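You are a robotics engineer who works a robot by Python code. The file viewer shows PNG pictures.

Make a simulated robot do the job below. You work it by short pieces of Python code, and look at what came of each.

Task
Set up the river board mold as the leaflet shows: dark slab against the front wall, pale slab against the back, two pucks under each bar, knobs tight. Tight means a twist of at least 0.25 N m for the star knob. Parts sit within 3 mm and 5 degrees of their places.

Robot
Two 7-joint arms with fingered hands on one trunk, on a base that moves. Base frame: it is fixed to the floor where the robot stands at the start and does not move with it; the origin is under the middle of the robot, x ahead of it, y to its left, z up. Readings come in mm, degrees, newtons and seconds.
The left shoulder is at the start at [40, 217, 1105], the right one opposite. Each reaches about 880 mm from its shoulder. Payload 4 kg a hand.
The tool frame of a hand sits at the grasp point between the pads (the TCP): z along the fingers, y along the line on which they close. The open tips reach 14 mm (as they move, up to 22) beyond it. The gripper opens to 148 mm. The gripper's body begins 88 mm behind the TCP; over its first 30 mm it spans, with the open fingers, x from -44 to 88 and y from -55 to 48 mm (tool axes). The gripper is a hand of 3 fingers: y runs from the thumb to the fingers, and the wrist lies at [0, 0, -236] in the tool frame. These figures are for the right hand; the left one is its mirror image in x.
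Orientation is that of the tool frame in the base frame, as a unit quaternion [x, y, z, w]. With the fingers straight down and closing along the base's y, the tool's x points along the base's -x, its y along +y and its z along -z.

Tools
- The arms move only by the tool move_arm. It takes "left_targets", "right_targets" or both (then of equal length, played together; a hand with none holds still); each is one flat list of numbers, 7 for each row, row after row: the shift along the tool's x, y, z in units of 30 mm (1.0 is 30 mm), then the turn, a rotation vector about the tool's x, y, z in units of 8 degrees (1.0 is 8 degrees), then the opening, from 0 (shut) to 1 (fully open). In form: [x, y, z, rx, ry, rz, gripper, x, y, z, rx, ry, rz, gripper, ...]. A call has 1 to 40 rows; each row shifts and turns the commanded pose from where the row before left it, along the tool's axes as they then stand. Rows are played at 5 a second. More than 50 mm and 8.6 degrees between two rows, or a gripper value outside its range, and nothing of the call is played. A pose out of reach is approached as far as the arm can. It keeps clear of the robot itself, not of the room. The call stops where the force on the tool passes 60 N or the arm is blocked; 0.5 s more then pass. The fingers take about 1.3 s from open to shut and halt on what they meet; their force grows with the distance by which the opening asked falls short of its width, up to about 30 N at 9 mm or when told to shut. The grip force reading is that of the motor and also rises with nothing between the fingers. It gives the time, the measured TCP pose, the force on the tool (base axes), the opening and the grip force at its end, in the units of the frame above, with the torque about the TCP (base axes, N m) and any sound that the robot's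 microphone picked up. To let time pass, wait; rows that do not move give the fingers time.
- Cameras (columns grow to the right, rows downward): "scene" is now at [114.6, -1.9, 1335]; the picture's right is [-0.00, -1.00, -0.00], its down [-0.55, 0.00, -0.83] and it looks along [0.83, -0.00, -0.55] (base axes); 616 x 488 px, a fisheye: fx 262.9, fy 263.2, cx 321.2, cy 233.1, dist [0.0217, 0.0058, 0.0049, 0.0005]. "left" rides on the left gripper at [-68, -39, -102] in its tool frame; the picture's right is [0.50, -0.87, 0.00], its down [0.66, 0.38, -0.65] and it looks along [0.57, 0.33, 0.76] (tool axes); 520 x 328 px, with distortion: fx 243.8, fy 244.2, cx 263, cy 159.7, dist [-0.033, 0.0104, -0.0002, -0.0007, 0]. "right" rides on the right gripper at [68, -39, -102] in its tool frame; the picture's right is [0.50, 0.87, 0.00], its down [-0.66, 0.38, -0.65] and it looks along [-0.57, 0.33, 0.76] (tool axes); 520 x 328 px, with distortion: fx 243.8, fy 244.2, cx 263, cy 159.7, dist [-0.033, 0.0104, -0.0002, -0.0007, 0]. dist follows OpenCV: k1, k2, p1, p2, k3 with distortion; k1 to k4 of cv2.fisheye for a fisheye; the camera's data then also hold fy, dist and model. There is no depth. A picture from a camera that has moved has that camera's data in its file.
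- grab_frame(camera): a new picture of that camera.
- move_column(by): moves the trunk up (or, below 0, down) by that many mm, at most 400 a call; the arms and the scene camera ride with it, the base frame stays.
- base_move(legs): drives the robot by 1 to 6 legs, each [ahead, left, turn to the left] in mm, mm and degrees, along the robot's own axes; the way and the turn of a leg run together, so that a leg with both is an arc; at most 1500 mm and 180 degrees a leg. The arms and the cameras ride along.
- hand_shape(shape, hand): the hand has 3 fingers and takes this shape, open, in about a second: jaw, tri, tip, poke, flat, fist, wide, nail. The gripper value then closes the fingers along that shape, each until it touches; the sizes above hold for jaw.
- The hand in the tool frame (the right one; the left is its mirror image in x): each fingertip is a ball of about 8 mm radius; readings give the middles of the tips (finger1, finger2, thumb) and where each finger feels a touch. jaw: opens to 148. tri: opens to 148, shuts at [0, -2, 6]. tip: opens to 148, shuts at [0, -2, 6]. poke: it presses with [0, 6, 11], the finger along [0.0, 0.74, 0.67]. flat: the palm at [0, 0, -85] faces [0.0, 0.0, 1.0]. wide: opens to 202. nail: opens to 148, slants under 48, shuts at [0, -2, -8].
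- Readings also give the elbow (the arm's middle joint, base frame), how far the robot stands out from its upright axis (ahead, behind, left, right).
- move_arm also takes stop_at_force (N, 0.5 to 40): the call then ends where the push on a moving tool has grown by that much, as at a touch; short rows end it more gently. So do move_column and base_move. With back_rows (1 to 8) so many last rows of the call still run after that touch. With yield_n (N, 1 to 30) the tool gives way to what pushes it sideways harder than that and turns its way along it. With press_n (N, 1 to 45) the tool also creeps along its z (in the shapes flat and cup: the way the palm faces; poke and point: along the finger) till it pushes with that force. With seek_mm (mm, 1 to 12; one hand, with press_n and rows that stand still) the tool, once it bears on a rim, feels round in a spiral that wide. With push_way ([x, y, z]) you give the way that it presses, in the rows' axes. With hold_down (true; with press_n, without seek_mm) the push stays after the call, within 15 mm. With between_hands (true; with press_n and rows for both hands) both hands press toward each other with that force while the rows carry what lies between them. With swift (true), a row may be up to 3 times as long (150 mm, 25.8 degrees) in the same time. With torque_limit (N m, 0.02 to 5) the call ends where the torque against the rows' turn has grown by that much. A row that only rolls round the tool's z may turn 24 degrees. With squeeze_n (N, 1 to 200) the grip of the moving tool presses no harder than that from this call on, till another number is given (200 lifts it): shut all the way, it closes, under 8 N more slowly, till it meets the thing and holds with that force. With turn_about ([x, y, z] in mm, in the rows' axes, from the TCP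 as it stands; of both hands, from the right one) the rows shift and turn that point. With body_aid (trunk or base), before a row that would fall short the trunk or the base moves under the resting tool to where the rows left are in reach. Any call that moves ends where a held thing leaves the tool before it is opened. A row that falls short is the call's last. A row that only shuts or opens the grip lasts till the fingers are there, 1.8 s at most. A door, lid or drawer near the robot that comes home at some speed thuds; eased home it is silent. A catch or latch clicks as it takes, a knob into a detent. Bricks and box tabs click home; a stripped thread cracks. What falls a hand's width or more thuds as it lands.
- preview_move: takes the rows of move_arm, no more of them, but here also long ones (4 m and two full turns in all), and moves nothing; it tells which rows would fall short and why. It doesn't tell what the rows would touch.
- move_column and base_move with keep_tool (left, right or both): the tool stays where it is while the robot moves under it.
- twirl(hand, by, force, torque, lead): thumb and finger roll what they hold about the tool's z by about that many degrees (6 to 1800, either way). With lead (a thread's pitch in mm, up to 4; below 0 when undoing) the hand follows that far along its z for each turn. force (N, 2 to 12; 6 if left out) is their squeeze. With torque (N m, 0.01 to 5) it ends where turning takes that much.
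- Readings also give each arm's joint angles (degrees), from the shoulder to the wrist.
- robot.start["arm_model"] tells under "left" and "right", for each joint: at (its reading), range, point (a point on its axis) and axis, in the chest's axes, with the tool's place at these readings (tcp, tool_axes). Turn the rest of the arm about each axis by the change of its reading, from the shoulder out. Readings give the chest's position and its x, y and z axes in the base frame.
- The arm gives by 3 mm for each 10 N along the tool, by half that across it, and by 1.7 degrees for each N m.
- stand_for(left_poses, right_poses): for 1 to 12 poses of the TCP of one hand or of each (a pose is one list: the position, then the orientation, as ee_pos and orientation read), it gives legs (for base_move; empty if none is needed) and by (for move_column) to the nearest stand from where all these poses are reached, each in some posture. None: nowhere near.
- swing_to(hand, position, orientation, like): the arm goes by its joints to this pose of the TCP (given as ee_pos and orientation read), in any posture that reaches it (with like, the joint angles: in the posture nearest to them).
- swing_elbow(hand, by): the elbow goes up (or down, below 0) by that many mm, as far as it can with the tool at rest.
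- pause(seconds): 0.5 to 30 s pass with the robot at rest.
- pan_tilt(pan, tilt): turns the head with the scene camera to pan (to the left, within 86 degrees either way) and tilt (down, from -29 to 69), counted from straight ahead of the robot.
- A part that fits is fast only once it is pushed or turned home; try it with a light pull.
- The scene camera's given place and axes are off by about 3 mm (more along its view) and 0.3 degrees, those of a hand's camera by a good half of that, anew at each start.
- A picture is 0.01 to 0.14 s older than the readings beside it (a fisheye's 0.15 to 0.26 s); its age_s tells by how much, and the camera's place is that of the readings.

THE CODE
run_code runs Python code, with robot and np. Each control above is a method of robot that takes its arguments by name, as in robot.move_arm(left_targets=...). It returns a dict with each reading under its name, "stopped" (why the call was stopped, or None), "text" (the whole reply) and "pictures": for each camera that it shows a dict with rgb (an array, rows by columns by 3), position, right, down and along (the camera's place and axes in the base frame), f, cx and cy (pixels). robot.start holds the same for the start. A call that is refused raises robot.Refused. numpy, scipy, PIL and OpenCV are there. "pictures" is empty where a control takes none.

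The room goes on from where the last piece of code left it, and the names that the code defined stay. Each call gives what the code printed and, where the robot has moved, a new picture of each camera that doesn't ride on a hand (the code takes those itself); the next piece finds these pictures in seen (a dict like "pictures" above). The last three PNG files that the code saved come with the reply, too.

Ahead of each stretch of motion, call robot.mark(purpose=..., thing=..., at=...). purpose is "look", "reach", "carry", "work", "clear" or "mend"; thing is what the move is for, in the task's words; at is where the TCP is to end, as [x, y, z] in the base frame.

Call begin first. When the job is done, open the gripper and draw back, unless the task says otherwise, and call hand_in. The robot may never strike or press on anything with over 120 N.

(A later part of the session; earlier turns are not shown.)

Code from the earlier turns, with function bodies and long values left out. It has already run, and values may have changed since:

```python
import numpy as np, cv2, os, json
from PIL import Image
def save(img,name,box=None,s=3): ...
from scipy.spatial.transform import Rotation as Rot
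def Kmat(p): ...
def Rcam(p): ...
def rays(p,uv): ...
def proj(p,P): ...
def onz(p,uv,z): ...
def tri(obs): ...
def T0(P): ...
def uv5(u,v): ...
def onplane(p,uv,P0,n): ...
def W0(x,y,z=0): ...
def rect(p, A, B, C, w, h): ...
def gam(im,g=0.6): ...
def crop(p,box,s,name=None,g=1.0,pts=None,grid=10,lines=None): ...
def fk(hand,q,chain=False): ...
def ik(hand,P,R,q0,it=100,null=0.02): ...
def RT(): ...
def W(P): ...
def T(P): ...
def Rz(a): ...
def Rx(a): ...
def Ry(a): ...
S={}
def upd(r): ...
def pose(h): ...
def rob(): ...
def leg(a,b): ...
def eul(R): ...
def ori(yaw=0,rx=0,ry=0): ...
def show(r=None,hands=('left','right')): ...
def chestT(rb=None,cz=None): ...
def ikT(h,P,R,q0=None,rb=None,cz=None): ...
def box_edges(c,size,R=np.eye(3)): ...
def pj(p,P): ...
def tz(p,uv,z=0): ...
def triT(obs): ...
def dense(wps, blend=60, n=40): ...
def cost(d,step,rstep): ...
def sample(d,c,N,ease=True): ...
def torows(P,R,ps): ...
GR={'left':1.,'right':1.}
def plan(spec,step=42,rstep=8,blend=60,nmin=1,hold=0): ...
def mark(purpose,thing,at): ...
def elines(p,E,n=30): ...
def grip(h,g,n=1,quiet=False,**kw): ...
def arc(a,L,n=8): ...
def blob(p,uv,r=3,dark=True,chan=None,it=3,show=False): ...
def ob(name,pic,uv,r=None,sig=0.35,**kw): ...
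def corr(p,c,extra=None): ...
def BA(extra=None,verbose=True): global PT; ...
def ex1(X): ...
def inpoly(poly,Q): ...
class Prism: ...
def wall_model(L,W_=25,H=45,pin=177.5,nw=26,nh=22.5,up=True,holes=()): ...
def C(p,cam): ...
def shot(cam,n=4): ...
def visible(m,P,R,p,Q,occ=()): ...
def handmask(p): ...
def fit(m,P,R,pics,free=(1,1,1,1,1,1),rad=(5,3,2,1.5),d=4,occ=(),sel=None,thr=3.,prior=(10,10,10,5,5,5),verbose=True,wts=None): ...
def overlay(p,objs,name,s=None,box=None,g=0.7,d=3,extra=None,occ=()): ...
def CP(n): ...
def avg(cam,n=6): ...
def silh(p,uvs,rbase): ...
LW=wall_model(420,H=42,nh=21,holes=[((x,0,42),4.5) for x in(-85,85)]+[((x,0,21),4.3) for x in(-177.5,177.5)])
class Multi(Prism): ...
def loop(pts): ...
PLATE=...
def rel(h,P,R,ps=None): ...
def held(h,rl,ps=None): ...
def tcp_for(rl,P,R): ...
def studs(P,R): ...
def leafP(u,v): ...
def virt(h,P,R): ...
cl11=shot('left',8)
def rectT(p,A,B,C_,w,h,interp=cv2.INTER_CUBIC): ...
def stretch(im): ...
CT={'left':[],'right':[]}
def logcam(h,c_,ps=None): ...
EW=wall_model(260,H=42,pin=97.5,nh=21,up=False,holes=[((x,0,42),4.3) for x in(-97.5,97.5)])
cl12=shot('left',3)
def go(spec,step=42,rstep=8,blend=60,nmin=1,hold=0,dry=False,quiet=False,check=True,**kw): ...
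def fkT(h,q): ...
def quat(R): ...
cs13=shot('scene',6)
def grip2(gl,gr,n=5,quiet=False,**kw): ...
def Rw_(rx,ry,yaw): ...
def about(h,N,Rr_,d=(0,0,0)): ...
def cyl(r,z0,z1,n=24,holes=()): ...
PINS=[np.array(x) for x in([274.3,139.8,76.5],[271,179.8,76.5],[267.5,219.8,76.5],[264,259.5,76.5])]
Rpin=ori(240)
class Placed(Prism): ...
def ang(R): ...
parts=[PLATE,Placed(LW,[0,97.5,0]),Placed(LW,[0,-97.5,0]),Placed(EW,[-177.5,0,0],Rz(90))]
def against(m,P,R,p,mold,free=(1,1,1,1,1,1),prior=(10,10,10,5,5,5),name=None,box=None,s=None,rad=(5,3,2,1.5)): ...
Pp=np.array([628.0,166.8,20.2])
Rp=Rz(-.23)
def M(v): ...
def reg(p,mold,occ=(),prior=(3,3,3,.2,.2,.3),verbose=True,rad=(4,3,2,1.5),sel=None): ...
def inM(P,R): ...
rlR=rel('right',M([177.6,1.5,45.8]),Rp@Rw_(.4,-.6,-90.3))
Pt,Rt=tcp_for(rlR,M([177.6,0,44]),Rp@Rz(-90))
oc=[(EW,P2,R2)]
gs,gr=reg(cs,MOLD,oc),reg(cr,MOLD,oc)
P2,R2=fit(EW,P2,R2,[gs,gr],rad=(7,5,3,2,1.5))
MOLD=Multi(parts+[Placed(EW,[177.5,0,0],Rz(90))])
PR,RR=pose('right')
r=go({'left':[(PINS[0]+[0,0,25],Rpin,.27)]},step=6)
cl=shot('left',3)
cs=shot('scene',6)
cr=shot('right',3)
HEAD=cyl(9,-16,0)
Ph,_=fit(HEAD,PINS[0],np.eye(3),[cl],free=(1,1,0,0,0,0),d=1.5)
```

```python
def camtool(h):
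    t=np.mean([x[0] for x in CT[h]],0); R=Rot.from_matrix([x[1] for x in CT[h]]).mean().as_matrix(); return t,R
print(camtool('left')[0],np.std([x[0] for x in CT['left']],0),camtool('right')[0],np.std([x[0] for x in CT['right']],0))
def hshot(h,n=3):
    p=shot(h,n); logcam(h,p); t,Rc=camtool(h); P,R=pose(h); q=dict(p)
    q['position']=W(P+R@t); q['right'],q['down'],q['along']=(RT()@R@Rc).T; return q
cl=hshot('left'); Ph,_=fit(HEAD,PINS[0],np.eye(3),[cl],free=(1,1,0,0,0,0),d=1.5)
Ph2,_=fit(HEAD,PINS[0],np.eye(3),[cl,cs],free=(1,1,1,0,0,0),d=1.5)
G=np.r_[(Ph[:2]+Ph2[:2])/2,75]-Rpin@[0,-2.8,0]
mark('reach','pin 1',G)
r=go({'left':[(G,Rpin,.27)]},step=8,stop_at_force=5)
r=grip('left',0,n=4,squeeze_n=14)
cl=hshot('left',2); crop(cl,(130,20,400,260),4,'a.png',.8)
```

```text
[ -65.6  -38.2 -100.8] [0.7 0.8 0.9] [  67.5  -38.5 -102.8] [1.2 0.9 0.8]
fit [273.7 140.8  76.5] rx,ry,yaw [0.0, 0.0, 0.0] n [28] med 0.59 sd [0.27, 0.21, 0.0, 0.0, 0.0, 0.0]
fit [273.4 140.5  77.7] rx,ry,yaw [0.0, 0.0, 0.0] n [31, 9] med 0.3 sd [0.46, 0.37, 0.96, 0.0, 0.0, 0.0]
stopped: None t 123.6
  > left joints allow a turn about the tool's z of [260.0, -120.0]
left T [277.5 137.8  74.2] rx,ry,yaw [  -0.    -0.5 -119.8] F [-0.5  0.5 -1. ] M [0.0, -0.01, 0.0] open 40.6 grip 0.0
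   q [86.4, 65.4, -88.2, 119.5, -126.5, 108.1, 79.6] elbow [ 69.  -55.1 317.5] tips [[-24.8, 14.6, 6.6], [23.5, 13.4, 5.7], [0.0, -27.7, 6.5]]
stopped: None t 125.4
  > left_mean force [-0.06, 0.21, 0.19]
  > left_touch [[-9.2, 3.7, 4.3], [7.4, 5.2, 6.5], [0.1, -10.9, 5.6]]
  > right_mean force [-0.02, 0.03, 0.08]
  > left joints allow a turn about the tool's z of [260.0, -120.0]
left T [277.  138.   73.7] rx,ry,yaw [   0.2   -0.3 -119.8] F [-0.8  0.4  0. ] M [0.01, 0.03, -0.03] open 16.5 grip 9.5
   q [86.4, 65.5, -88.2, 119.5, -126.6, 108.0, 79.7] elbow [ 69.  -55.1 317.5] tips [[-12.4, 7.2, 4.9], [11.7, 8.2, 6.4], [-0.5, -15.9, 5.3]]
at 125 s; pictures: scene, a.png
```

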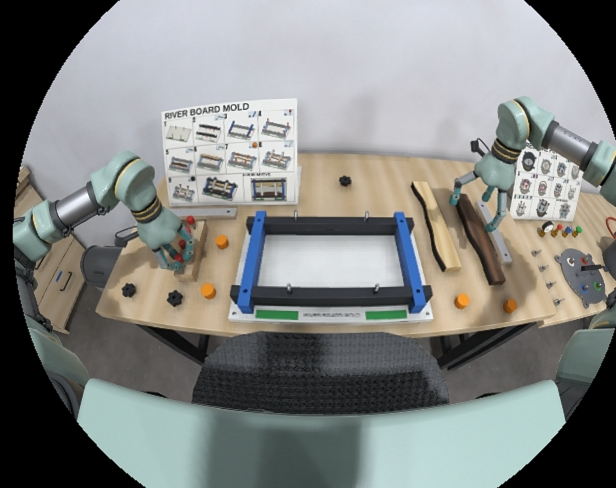

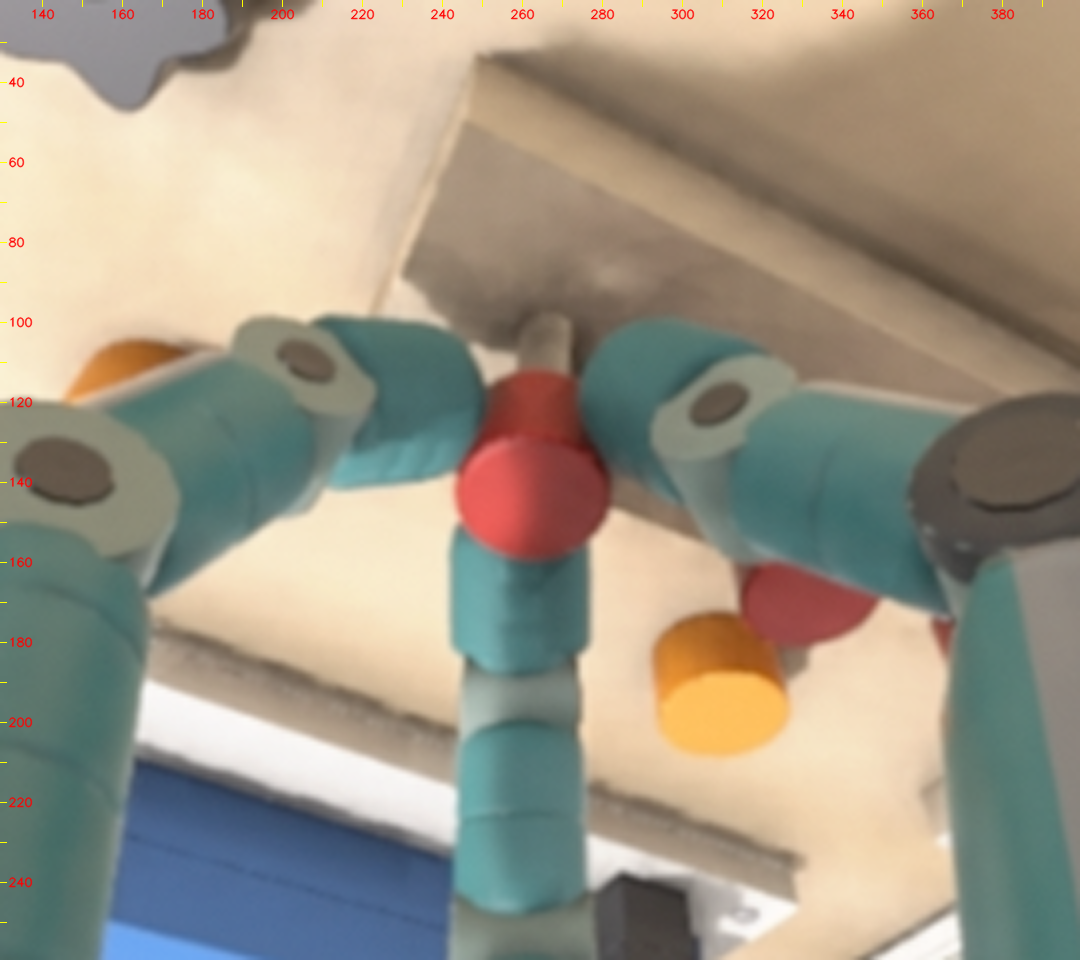

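```python
P,R=pose('left'); H1=M([-177.5,-97.5,42]); Pt=H1+[0,0,80]
mark('carry','pin 1',Pt)
r=go({'left':[([273.8,140.3,76],Rpin,0,.15),([273.8,140.3,112],Rpin,0,.4),([275,140,160],Rpin),(Pt+[-15,5,18],Rpin),(Pt,Rpin,0,.4)]},step=35,blend=[0,0,25,15])
cl=hshot('left',4); cs=shot('scene',8)
crop(cl,(150,0,380,200),5,'a.png',.7); crop(cs,(205,235,285,320),10,'b.png',.7)
```

```text
stopped: None t 129.1
  > left_touch [[-7.8, 4.3, 5.3], [8.2, 5.9, 6.7], [0.5, -10.9, 5.6]]
  > left joints allow a turn about the tool's z of [290.0, -90.0]
left T [449.3  72.  142.7] rx,ry,yaw [  -0.5    0.3 -120.3] F [-0.2  0.3 -0.5] M [-0.01, -0.0, -0.02] open 16.6 grip 9.9
   q [91.3, 40.6, -79.4, 135.1, -122.0, 120.3, 113.8] elbow [169.7  61.9 336.8] tips [[-11.6, 7.4, 4.7], [12.7, 6.4, 6.0], [-0.5, -15.9, 5.3]]
at 129 s; pictures: scene, a.png, b.png
```

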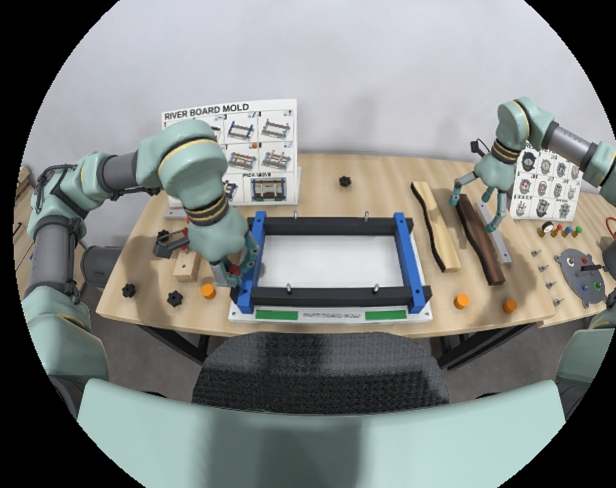

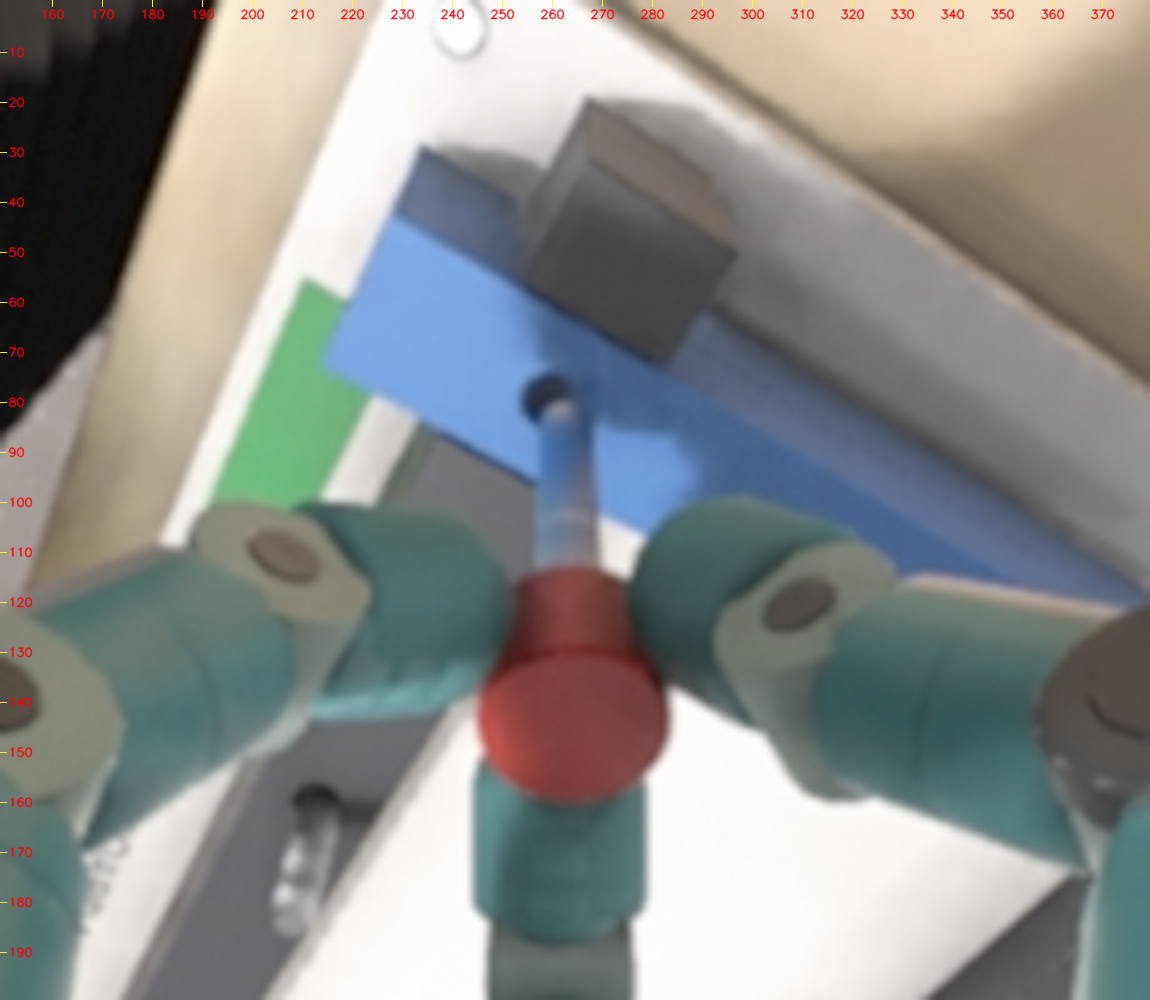

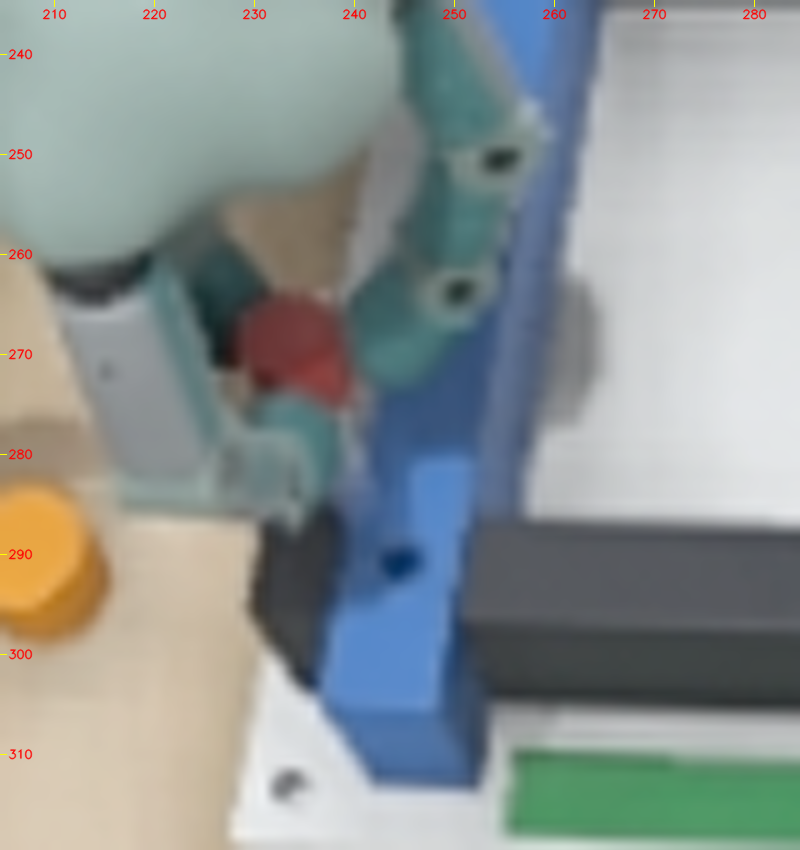

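```python
gl,gs=reg(cl,MOLD),reg(cs,MOLD)
P,R=pose('left')
Ph,Rh=fit(HEAD,P+[0,0,3],np.eye(3),[gl],free=(1,1,1,0,0,0),d=1.2)
Ph,Rh=fit(HEAD,Ph,np.eye(3),[gl,gs],free=(1,1,1,1,1,0),d=1.2)
print('head top',triT([(gl,(264.4,144.4)),(gs,(233.2,268.3))]))
hb=blob(gs,(244.5,290.7),3); print('hole',tz(gl,[(259.3,79.3)],62.2),tz(gs,[hb],62.2),H1)
def closest(p,uv,A,L):
    d=RT().T@rays(p,[uv])[0]; o=T(p['position']); b=d@(o-A); c=(o-A)@(o-A)-L*L; return o+d*(-b+np.sqrt(max(b*b-c,0)))
for L in (62,64,66,68,70,72): 
    t=closest(gl,(262.2,82.5),Ph,L); print(L,t,t-Ph,pj(gs,t))
overlay(gl,[(HEAD,Ph,Rh),(MOLD,Pp,Rp)],'a.png',box=(200,10,320,180),d=1.5)
crop(gs,(228,258,256,298),22,'b.png',1.0,grid=5);
```

```text
fit [627.6 167.   20.9] rx,ry,yaw [0.2, 0.07, -0.2] n [816] med 0.2 sd [0.07, 0.09, 0.12, 0.06, 0.03, 0.03]
fit [628.  166.6  20.5] rx,ry,yaw [0.36, -0.01, -0.02] n [1245] med 0.19 sd [0.1, 0.16, 0.21, 0.08, 0.09, 0.05]
fit [444.9  71.2 150.8] rx,ry,yaw [0.0, 0.0, 0.0] n [17] med 0.15 sd [0.58, 0.37, 1.11, 0.0, 0.0, 0.0]
fit [444.6  71.2 151.3] rx,ry,yaw [-1.56, -0.83, 0.01] n [21, 5] med 0.16 sd [0.66, 0.39, 1.1, 2.57, 1.48, 0.0]
head top (array([447.7,  73. , 145.1]), [array([0., 0.]), array([-0.,  0.])])
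hole [[449.7  69.5  62.2]] [[448.2  70.6  62.2]] [450.1  70.   62.2]
62 [440.7  67.2  89.6] [ -3.9  -4.  -61.8] [[236.8 285.7]]
64 [441.5  67.6  87.5] [ -3.1  -3.5 -63.8] [[237.5 286. ]]
66 [442.2  68.   85.5] [ -2.3  -3.1 -65.9] [[238.2 286.3]]
68 [443.   68.4  83.4] [ -1.6  -2.7 -67.9] [[238.8 286.6]]
70 [443.7  68.9  81.4] [ -0.8  -2.3 -70. ] [[239.5 286.9]]
72 [444.5  69.3  79.4] [ -0.1  -1.9 -72. ] [[240.1 287.3]]
at 129 s; pictures: a.png, b.png
```

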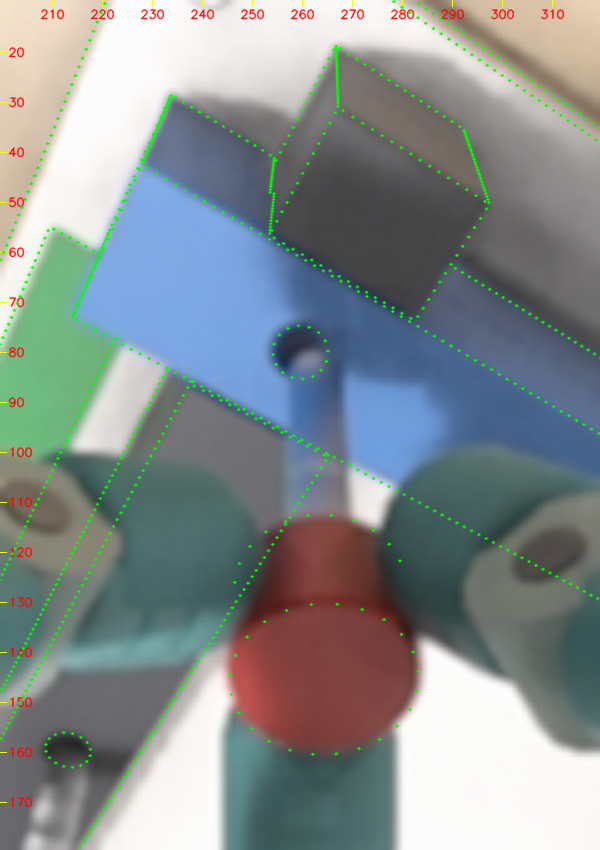

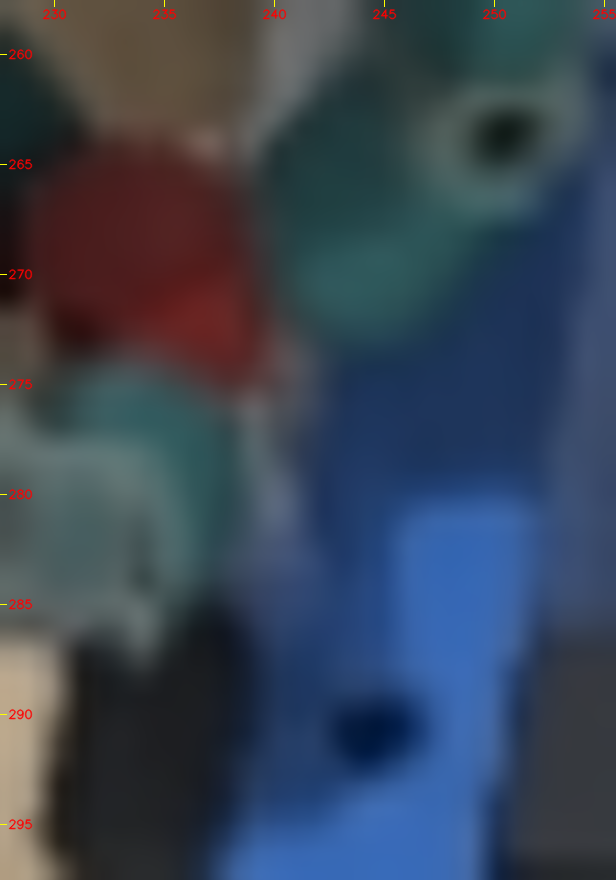

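```python
def axisR(v):
    v=np.array(v,float)/np.linalg.norm(v); a=np.cross([0,0,1],v); s=np.linalg.norm(a)
    return Rot.from_rotvec(a/max(s,1e-9)*np.arcsin(s)).as_matrix()
Ph=np.array([447.7,73.0,145.1]); tip=closest(gl,(262.2,82.2),Ph,70); print(tip)
rlP=rel('left',Ph,axisR(Ph-tip))
H=np.array([449.8,69.8,62.2])
Pt,Rt=tcp_for(rlP,H+[0,0,70+7],np.eye(3))
mark('carry','pin 1',Pt+[0,0,-61])
r=go({'left':[(Pt,Rt),(Pt+[0,0,-62],Rt)]},step=4,rstep=1.5,blend=0,stop_at_force=4)
print('head top',held('left',rlP)[0])
cl=hshot('left',2); cs=shot('scene',4)
crop(cl,(150,0,380,200),5,'a.png',.7); crop(cs,(205,235,285,320),10,'b.png',.7)
```

```text
[445.8  70.   75.2]
stopped: stopped in row 19 (left hand): the force on the tool changed by as much as was asked; the commanded pose now lies on the row's line, as far along as the tool got t 133.6
  > left_touch [[-7.8, 4.0, 5.0], [7.4, 4.2, 6.8], [-0.5, -11.6, 5.9]]
  > left joints allow a turn about the tool's z of [320.0, -80.0]
  > stopped in row 19 (left hand) the force on the tool changed by as much as was asked; the commanded pose now lies on the row's line, as far along as the tool got
left T [450.4  68.9  79.7] rx,ry,yaw [   2.    -1.4 -120.5] F [ 0.  -0.2  1.4] M [-0.01, 0.03, 0.02] open 16.6 grip 11.4
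   q [82.8, 41.9, -84.1, 139.0, -133.2, 114.7, 118.2] elbow [166.5  52.6 292.3] tips [[-13.0, 7.7, 4.7], [12.7, 6.4, 6.0], [-0.5, -15.9, 5.3]]
head top [448.7  69.7  82.1]
at 134 s; pictures: scene, a.png, b.png
```

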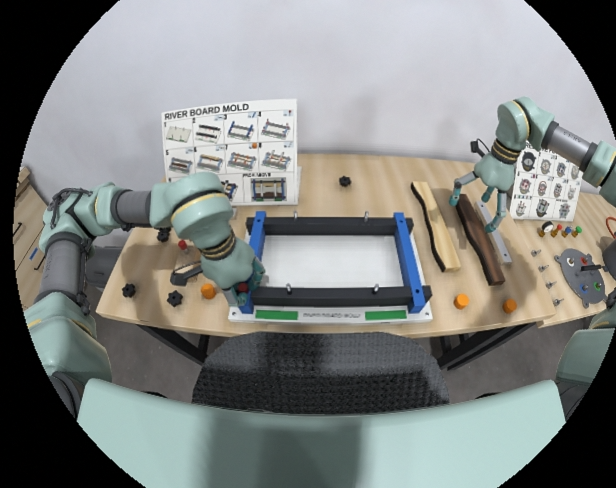

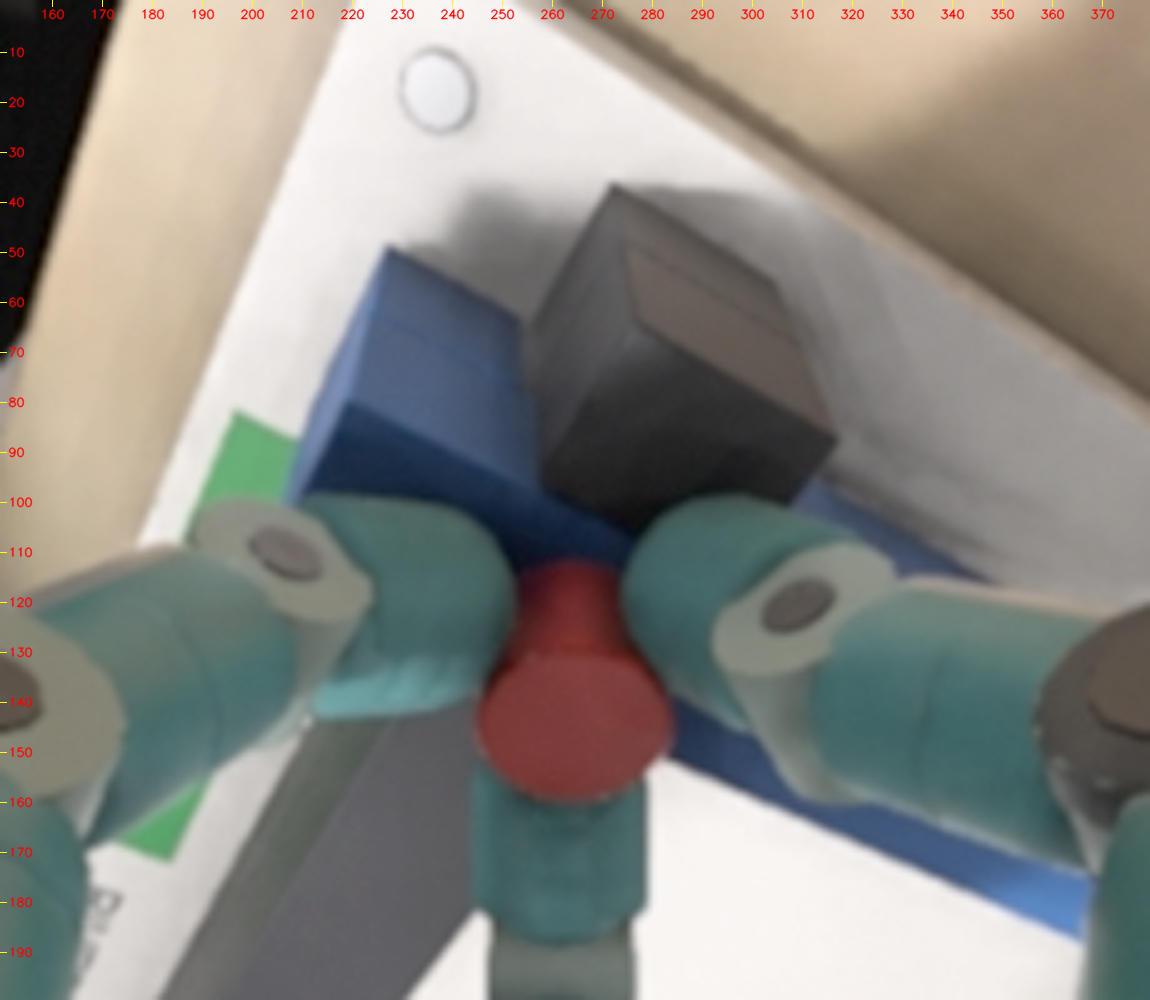

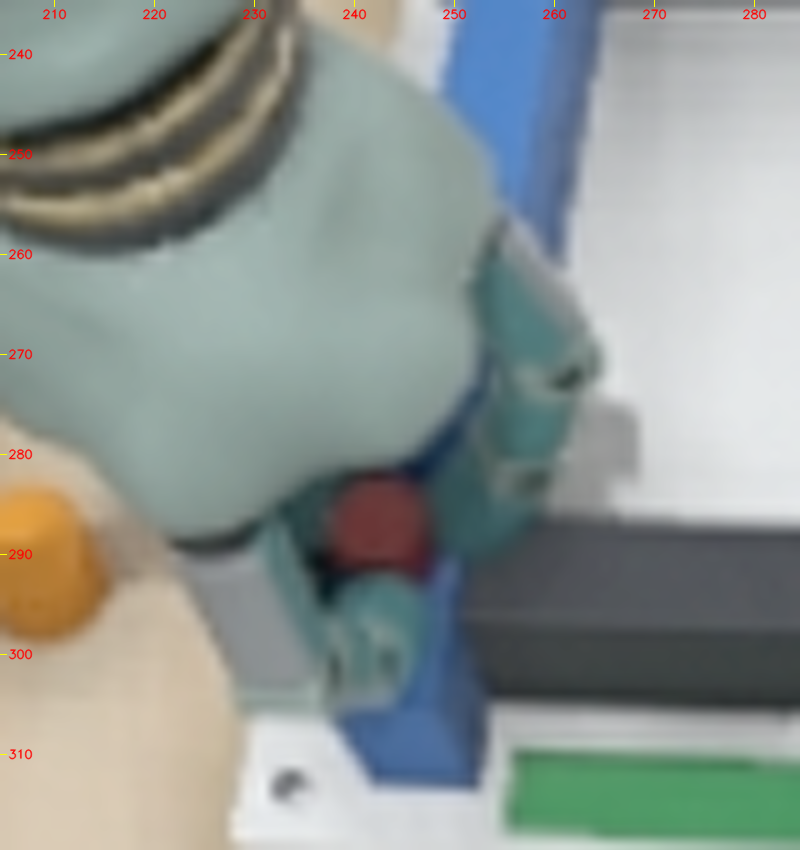

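```python
gl,gs=reg(cl,MOLD,sel=lambda Q:Q[:,0]<-100),reg(cs,MOLD)
HEAD=cyl(9.5,-16,0)
print('head top',triT([(gl,(264.7,144.6)),(gs,(242.2,286.8))]))
for h_ in(14,16,18):
    Ph,Rh=fit(cyl(9.5,-h_,0),[449,70,81],np.eye(3),[gl,gs],free=(1,1,1,0,0,0),d=1.2)
overlay(gl,[(HEAD,Ph,Rh),(MOLD,Pp,Rp)],'a.png',box=(200,10,330,180),d=1.5);
Image.fromarray(rectT(cs13,leafP(.73,.1),leafP(1,.1),leafP(.73,.42),900,760)).save('b.png')
```

```text
fit [627.1 166.7  22.7] rx,ry,yaw [0.32, -0.25, -0.33] n [382] med 0.28 sd [0.06, 0.25, 0.54, 0.09, 0.13, 0.04]
fit [628.  167.   20.1] rx,ry,yaw [0.46, 0.07, 0.05] n [1191] med 0.19 sd [0.14, 0.19, 0.25, 0.09, 0.1, 0.06]
head top (array([449.4,  69.2,  82.3]), [array([-0.1, -0.1]), array([ 0., -0.])])
fit [448.   68.3  84.3] rx,ry,yaw [0.0, 0.0, 0.0] n [30, 10] med 0.38 sd [0.75, 0.49, 1.03, 0.0, 0.0, 0.0]
fit [449.6  69.3  82.6] rx,ry,yaw [0.0, 0.0, 0.0] n [32, 5] med 0.14 sd [0.49, 0.34, 0.8, 0.0, 0.0, 0.0]
fit [450.1  69.6  82.2] rx,ry,yaw [0.0, 0.0, 0.0] n [34, 6] med 0.32 sd [0.57, 0.42, 0.86, 0.0, 0.0, 0.0]
at 134 s; pictures: a.png, b.png
```

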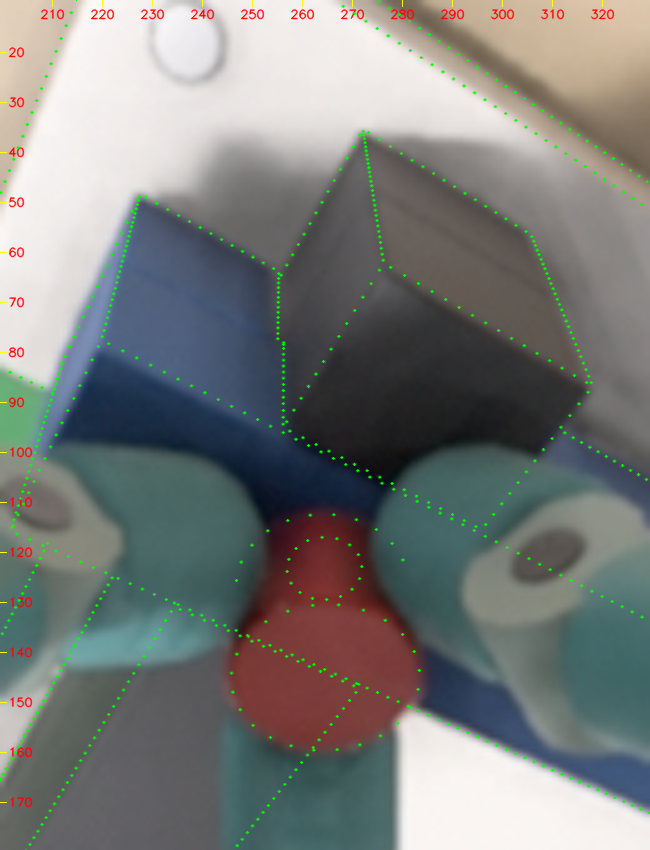

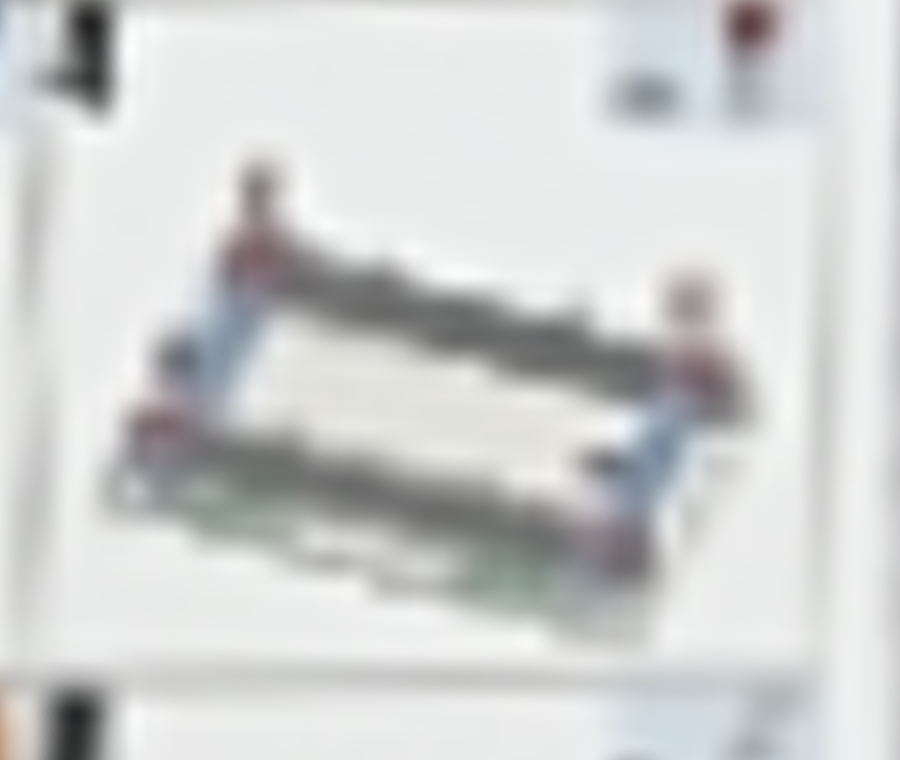

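```python
P0_,_=pose('left')
mark('work','pin 1',P0_+[0,0,-4])
r=grip('left',0,n=7,press_n=10,squeeze_n=25)
print(pose('left')[0]-P0_)
cl=hshot('left',2); cs=shot('scene',4)
gl,gs=reg(cl,MOLD,sel=lambda Q:Q[:,0]<-100),reg(cs,MOLD)
Ph,Rh=fit(HEAD,held('left',rlP)[0],np.eye(3),[gl,gs],free=(1,1,1,0,0,0),d=1.2)
overlay(gl,[(HEAD,Ph,Rh)],'a.png',box=(180,10,350,190),d=1.5);
```

```text
stopped: None t 135.2
  > left_mean force [-1.36, 0.7, 8.56]
  > left_touch [[-8.2, 4.4, 5.1], [7.4, 5.6, 6.7], [-1.1, -11.5, 7.0]]
  > right_mean force [-0.24, 0.0, 0.0]
  > left joints allow a turn about the tool's z of [320.0, -80.0]
left T [451.8  68.3  77.8] rx,ry,yaw [   2.3   -1.3 -120.5] F [-2.4  0.5  9.8] M [0.02, 0.08, -0.02] open 17.5 grip 24.9
   q [82.7, 41.8, -84.2, 138.9, -133.5, 114.7, 118.3] elbow [169.   56.9 293. ] tips [[-11.4, 6.2, 4.9], [12.2, 7.1, 6.5], [0.6, -16.0, 4.2]]
[ 1.5 -0.6 -1.9]
fit [628.5 166.3  20.7] rx,ry,yaw [0.53, -0.04, -0.33] n [378] med 0.25 sd [0.05, 0.17, 0.42, 0.07, 0.11, 0.04]
fit [628.2 166.9  20.2] rx,ry,yaw [0.5, 0.04, 0.07] n [1171] med 0.21 sd [0.14, 0.19, 0.26, 0.09, 0.1, 0.06]
fit [449.4  69.2  83.1] rx,ry,yaw [0.0, 0.0, 0.0] n [27, 4] med 0.18 sd [0.45, 0.43, 0.83, 0.0, 0.0, 0.0]
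at 135 s; pictures: scene, a.png
```

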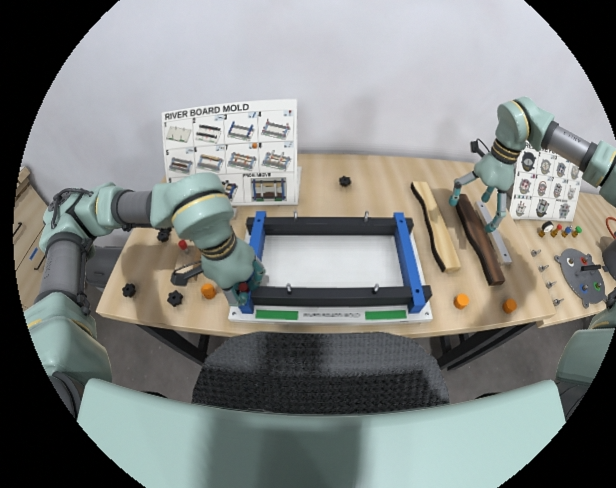

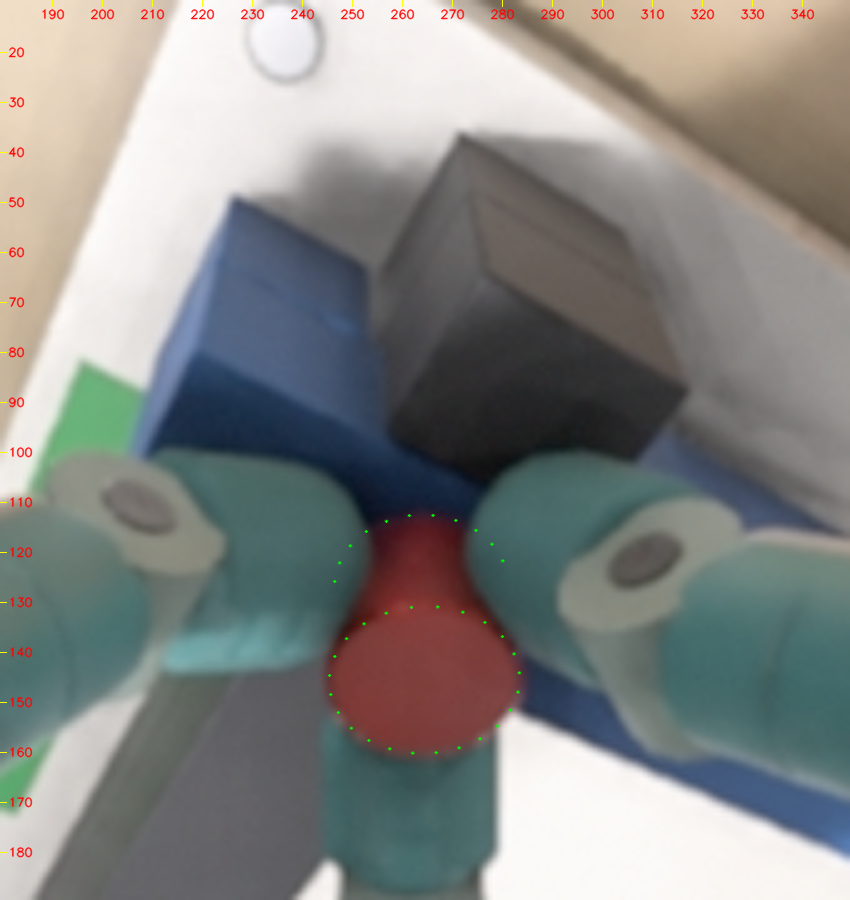

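```python
AF=rectT(cl11,leafP(.40,.72),leafP(.60,.72),leafP(.40,.97),1008,900,cv2.INTER_LANCZOS4)
crop({'rgb':gam(stretch(AF),.7)},(0,0,1008,900),1,'a.png',grid=50)
AF2=rectT(cl12,leafP(.27,.70),leafP(.60,.70),leafP(.27,.99),1109,696,cv2.INTER_LANCZOS4)
crop({'rgb':gam(stretch(AF2),.7)},(0,0,1109,696),1,'b.png',grid=50)
PL2=Multi([PLATE.parts[0],Placed(cyl(5,-1,0.01),[-208,-133,0])],loop([(-70,-121,0),(-160,-121,0),(-160,-139.5,0),(-70,-139.5,0)]))
ocs=[(m,Pp,Rp) for m in MOLD.parts[1:]]
fit(PLATE,Pp,Rp,[gl],free=(1,1,0,0,0,0),occ=ocs); fit(PLATE,Pp,Rp,[gs],free=(1,1,0,0,0,1),occ=ocs)
for p_ in (gl,gs):
    print(inM(*fit(EW,M([-177.5,0,0]),Rp@Rz(90),[p_],free=(1,1,0,0,0,1),occ=[ocs[0],ocs[1]],verbose=False)),inM(*fit(LW,M([0,-97.5,0]),Rp,[p_],free=(1,1,0,0,0,1),occ=ocs[2:],verbose=False)))
overlay(gl,[(MOLD,Pp,Rp)],'c.png',box=(170,0,350,130),d=1.5,extra=[M([-208,-133,0])]);
```

```text
fit [628.  167.   20.2] rx,ry,yaw [0.0, 0.0, -0.23] n [131] med 0.18 sd [0.05, 0.09, 0.0, 0.0, 0.0, 0.0]
fit [627.6 166.5  20.2] rx,ry,yaw [0.0, 0.0, -0.42] n [189] med 0.17 sd [0.23, 0.18, 0.0, 0.0, 0.0, 0.08]
(array([-177.5,   -0.8,    0. ]), array([ 0.,  0., 90.])) (array([  0.2, -97.5,   0. ]), array([0., 0., 0.]))
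(array([-177.7,   -0.3,    0. ]), array([ 0. ,  0. , 89.9])) (array([ -0.4, -97.4,   0. ]), array([ 0.,  0., -0.]))
at 135 s; pictures: a.png, b.png, c.png
```

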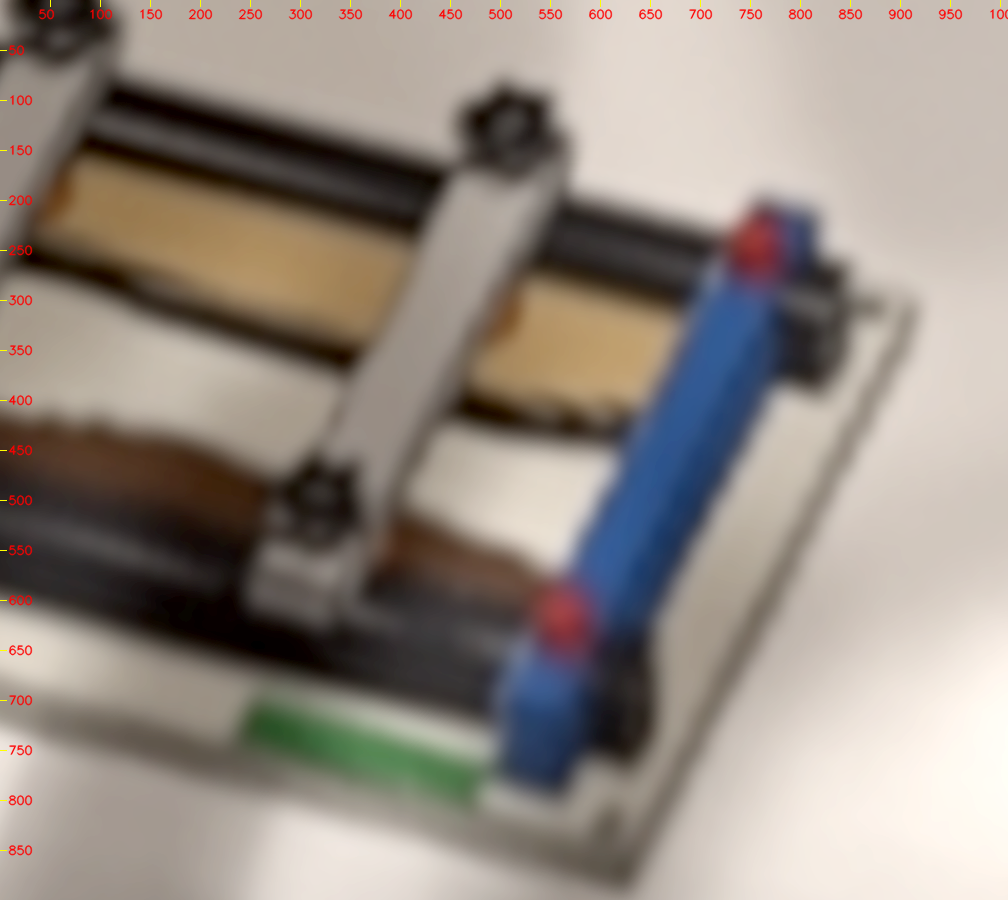

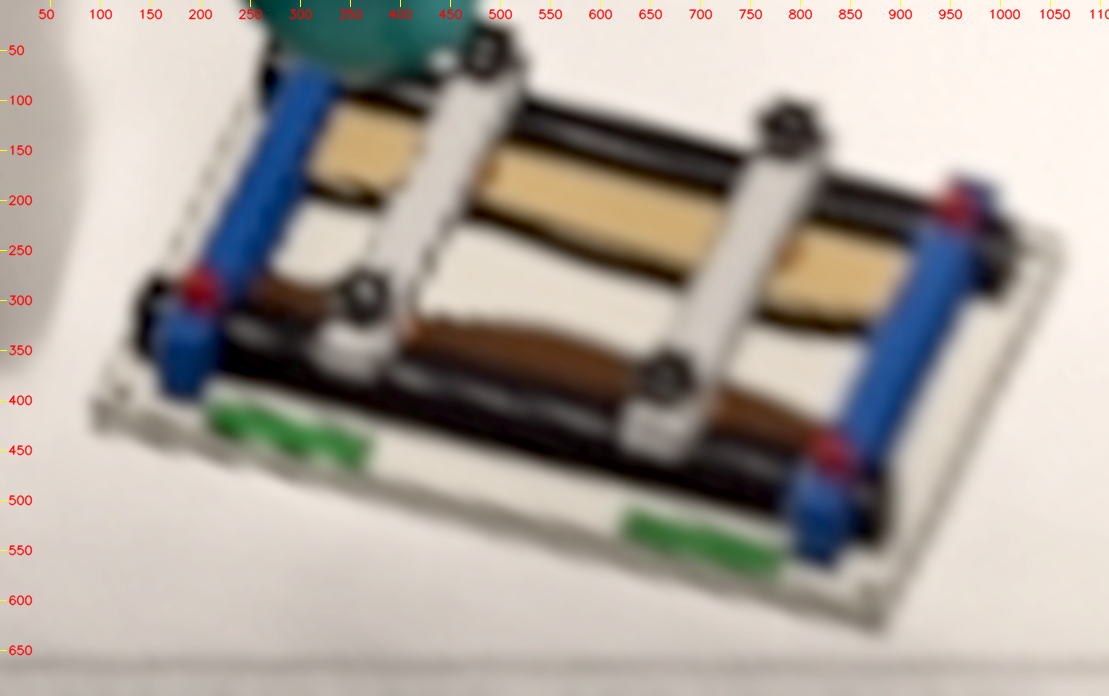

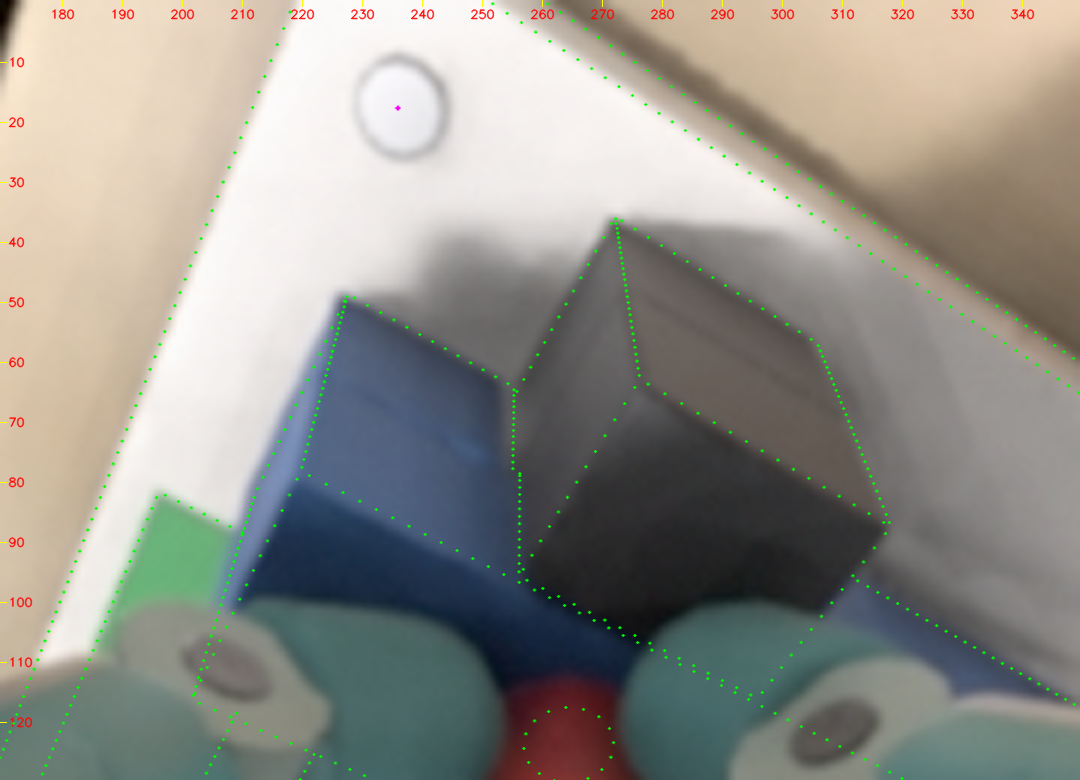

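```python
def to_pin(i,yaw=240,via=()):
    P,R=pose('left')
    mark('clear','pin %d'%i,P+[0,0,40])
    go({'left':[(P+[0,0,2.5],R,.27)]},hold=2,quiet=True)
    mark('reach','pin %d'%(i+1),PINS[i]+[0,0,26])
    return go({'left':[(P+[0,0,55],R)]+list(via)+[(PINS[i]+[12,0,60],ori(yaw)),(PINS[i]+[0,0,26],ori(yaw),.27,.6)]},blend=30,quiet=True)
def take_pin(i,hole,yaw=240,yaw2=240,via=()):
    cl=hshot('left'); cs=shot('scene',4); Rq=ori(yaw)
    Ph,_=fit(HEAD,PINS[i]+[0,0,.7],np.eye(3),[cl],free=(1,1,0,0,0,0),d=1.5)
    overlay(cl,[(HEAD,Ph,np.eye(3))],'c.png',box=(180,40,350,200),d=1.5,s=4)
    assert np.linalg.norm((Ph-PINS[i])[:2])<6
    G=np.r_[Ph[:2],75]
    mark('reach','pin %d'%(i+1),G)
    r=go({'left':[(G,Rq,.27)]},step=8,stop_at_force=5,quiet=True); assert not r['stopped']
    r=grip('left',0,n=4,squeeze_n=14); assert 12<S['left_opening']<22
    P,R=pose('left'); Pt=M(hole)+[0,0,77]; R2_=ori(yaw2)
    mark('carry','pin %d'%(i+1),Pt)
    return go({'left':[(P+[0,0,38],R,0,.4),(P+[0,0,88],R)]+list(via)+[(Pt+[-15,0,22],R2_),(Pt,R2_,0,.4)]},step=38,blend=[0,25]+[40]*len(via)+[15])
def look_pin(hole):
    global gl,gs,Ph
    cl=hshot('left',4); cs=shot('scene',6); gl,gs=reg(cl,MOLD),reg(cs,MOLD); P,R=pose('left')
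    Ph,_=fit(HEAD,P+[0,0,3],np.eye(3),[gl,gs],free=(1,1,1,0,0,0),d=1.2)
    print('upright tip would be at',pj(gl,Ph-[0,0,70]),'hole at',pj(gl,M(hole)))
    overlay(gl,[(HEAD,Ph,np.eye(3))],'a.png',box=(230,60,300,170),d=1.5,extra=[Ph-[0,0,70],M(hole)],s=8)
    u=pj(gs,M(hole))[0].astype(int); overlay(gs,[(HEAD,Ph,np.eye(3))],'b.png',box=(u[0]-30,u[1]-40,u[0]+30,u[1]+15),d=2,extra=[Ph-[0,0,70],M(hole)],s=12)
to_pin(1); hole=[-177.5,97.5,42]; take_pin(1,hole); look_pin(hole)
```

```text
fit [271.  179.6  77.2] rx,ry,yaw [0.0, 0.0, 0.0] n [35] med 0.31 sd [0.15, 0.15, 0.0, 0.0, 0.0, 0.0]
stopped: None t 143.2
  > left_mean force [-0.05, 0.08, -0.02]
  > left_touch [[-9.6, 6.7, 5.8], [9.0, 4.4, 5.1], [-0.9, -7.9, 6.2]]
  > right_mean force [-0.12, -0.05, 0.03]
  > left joints allow a turn about the tool's z of [250.0, -120.0]
left T [271.9 180.6  74.7] rx,ry,yaw [   0.3    0.2 -120. ] F [-0.7  0.6  0. ] M [0.01, -0.02, 0.0] open 15.6 grip 10.1
   q [86.7, 61.1, -88.5, 110.0, -127.1, 108.2, 74.1] elbow [ 81.9 -31.2 318. ] tips [[-14.1, 8.4, 6.3], [14.2, 7.4, 4.7], [0.7, -14.5, 5.2]]
stopped: None t 146.8
  > left_touch [[-10.4, 6.3, 5.4], [9.5, 4.9, 3.9], [-0.8, -8.3, 5.0]]
  > left joints allow a turn about the tool's z of [260.0, -110.0]
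left T [449.4 265.9 138.1] rx,ry,yaw [  -0.2   -0.1 -120.2] F [ 0.2  0.8 -0.3] M [0.01, -0.02, 0.0] open 15.5 grip 9.8
   q [93.5, 30.9, -86.2, 90.0, -126.5, 117.5, 79.8] elbow [224.6  94.7 351.1] tips [[-13.4, 8.3, 6.0], [12.3, 8.4, 5.3], [0.1, -14.6, 6.1]]
fit [628.1 165.1  19.2] rx,ry,yaw [0.06, -0.34, -0.43] n [664] med 0.26 sd [0.12, 0.06, 0.13, 0.07, 0.04, 0.03]
fit [628.  166.7  20.4] rx,ry,yaw [0.35, -0.02, -0.06] n [1344] med 0.18 sd [0.09, 0.14, 0.19, 0.07, 0.09, 0.05]
fit [450.1 264.9 144.1] rx,ry,yaw [0.0, 0.0, 0.0] n [36, 5] med 0.34 sd [0.45, 0.25, 0.73, 0.0, 0.0, 0.0]
upright tip would be at [[259.4  87.3]] hole at [[259.1  81.7]]
at 147 s; pictures: scene, c.png, a.png, b.png
```

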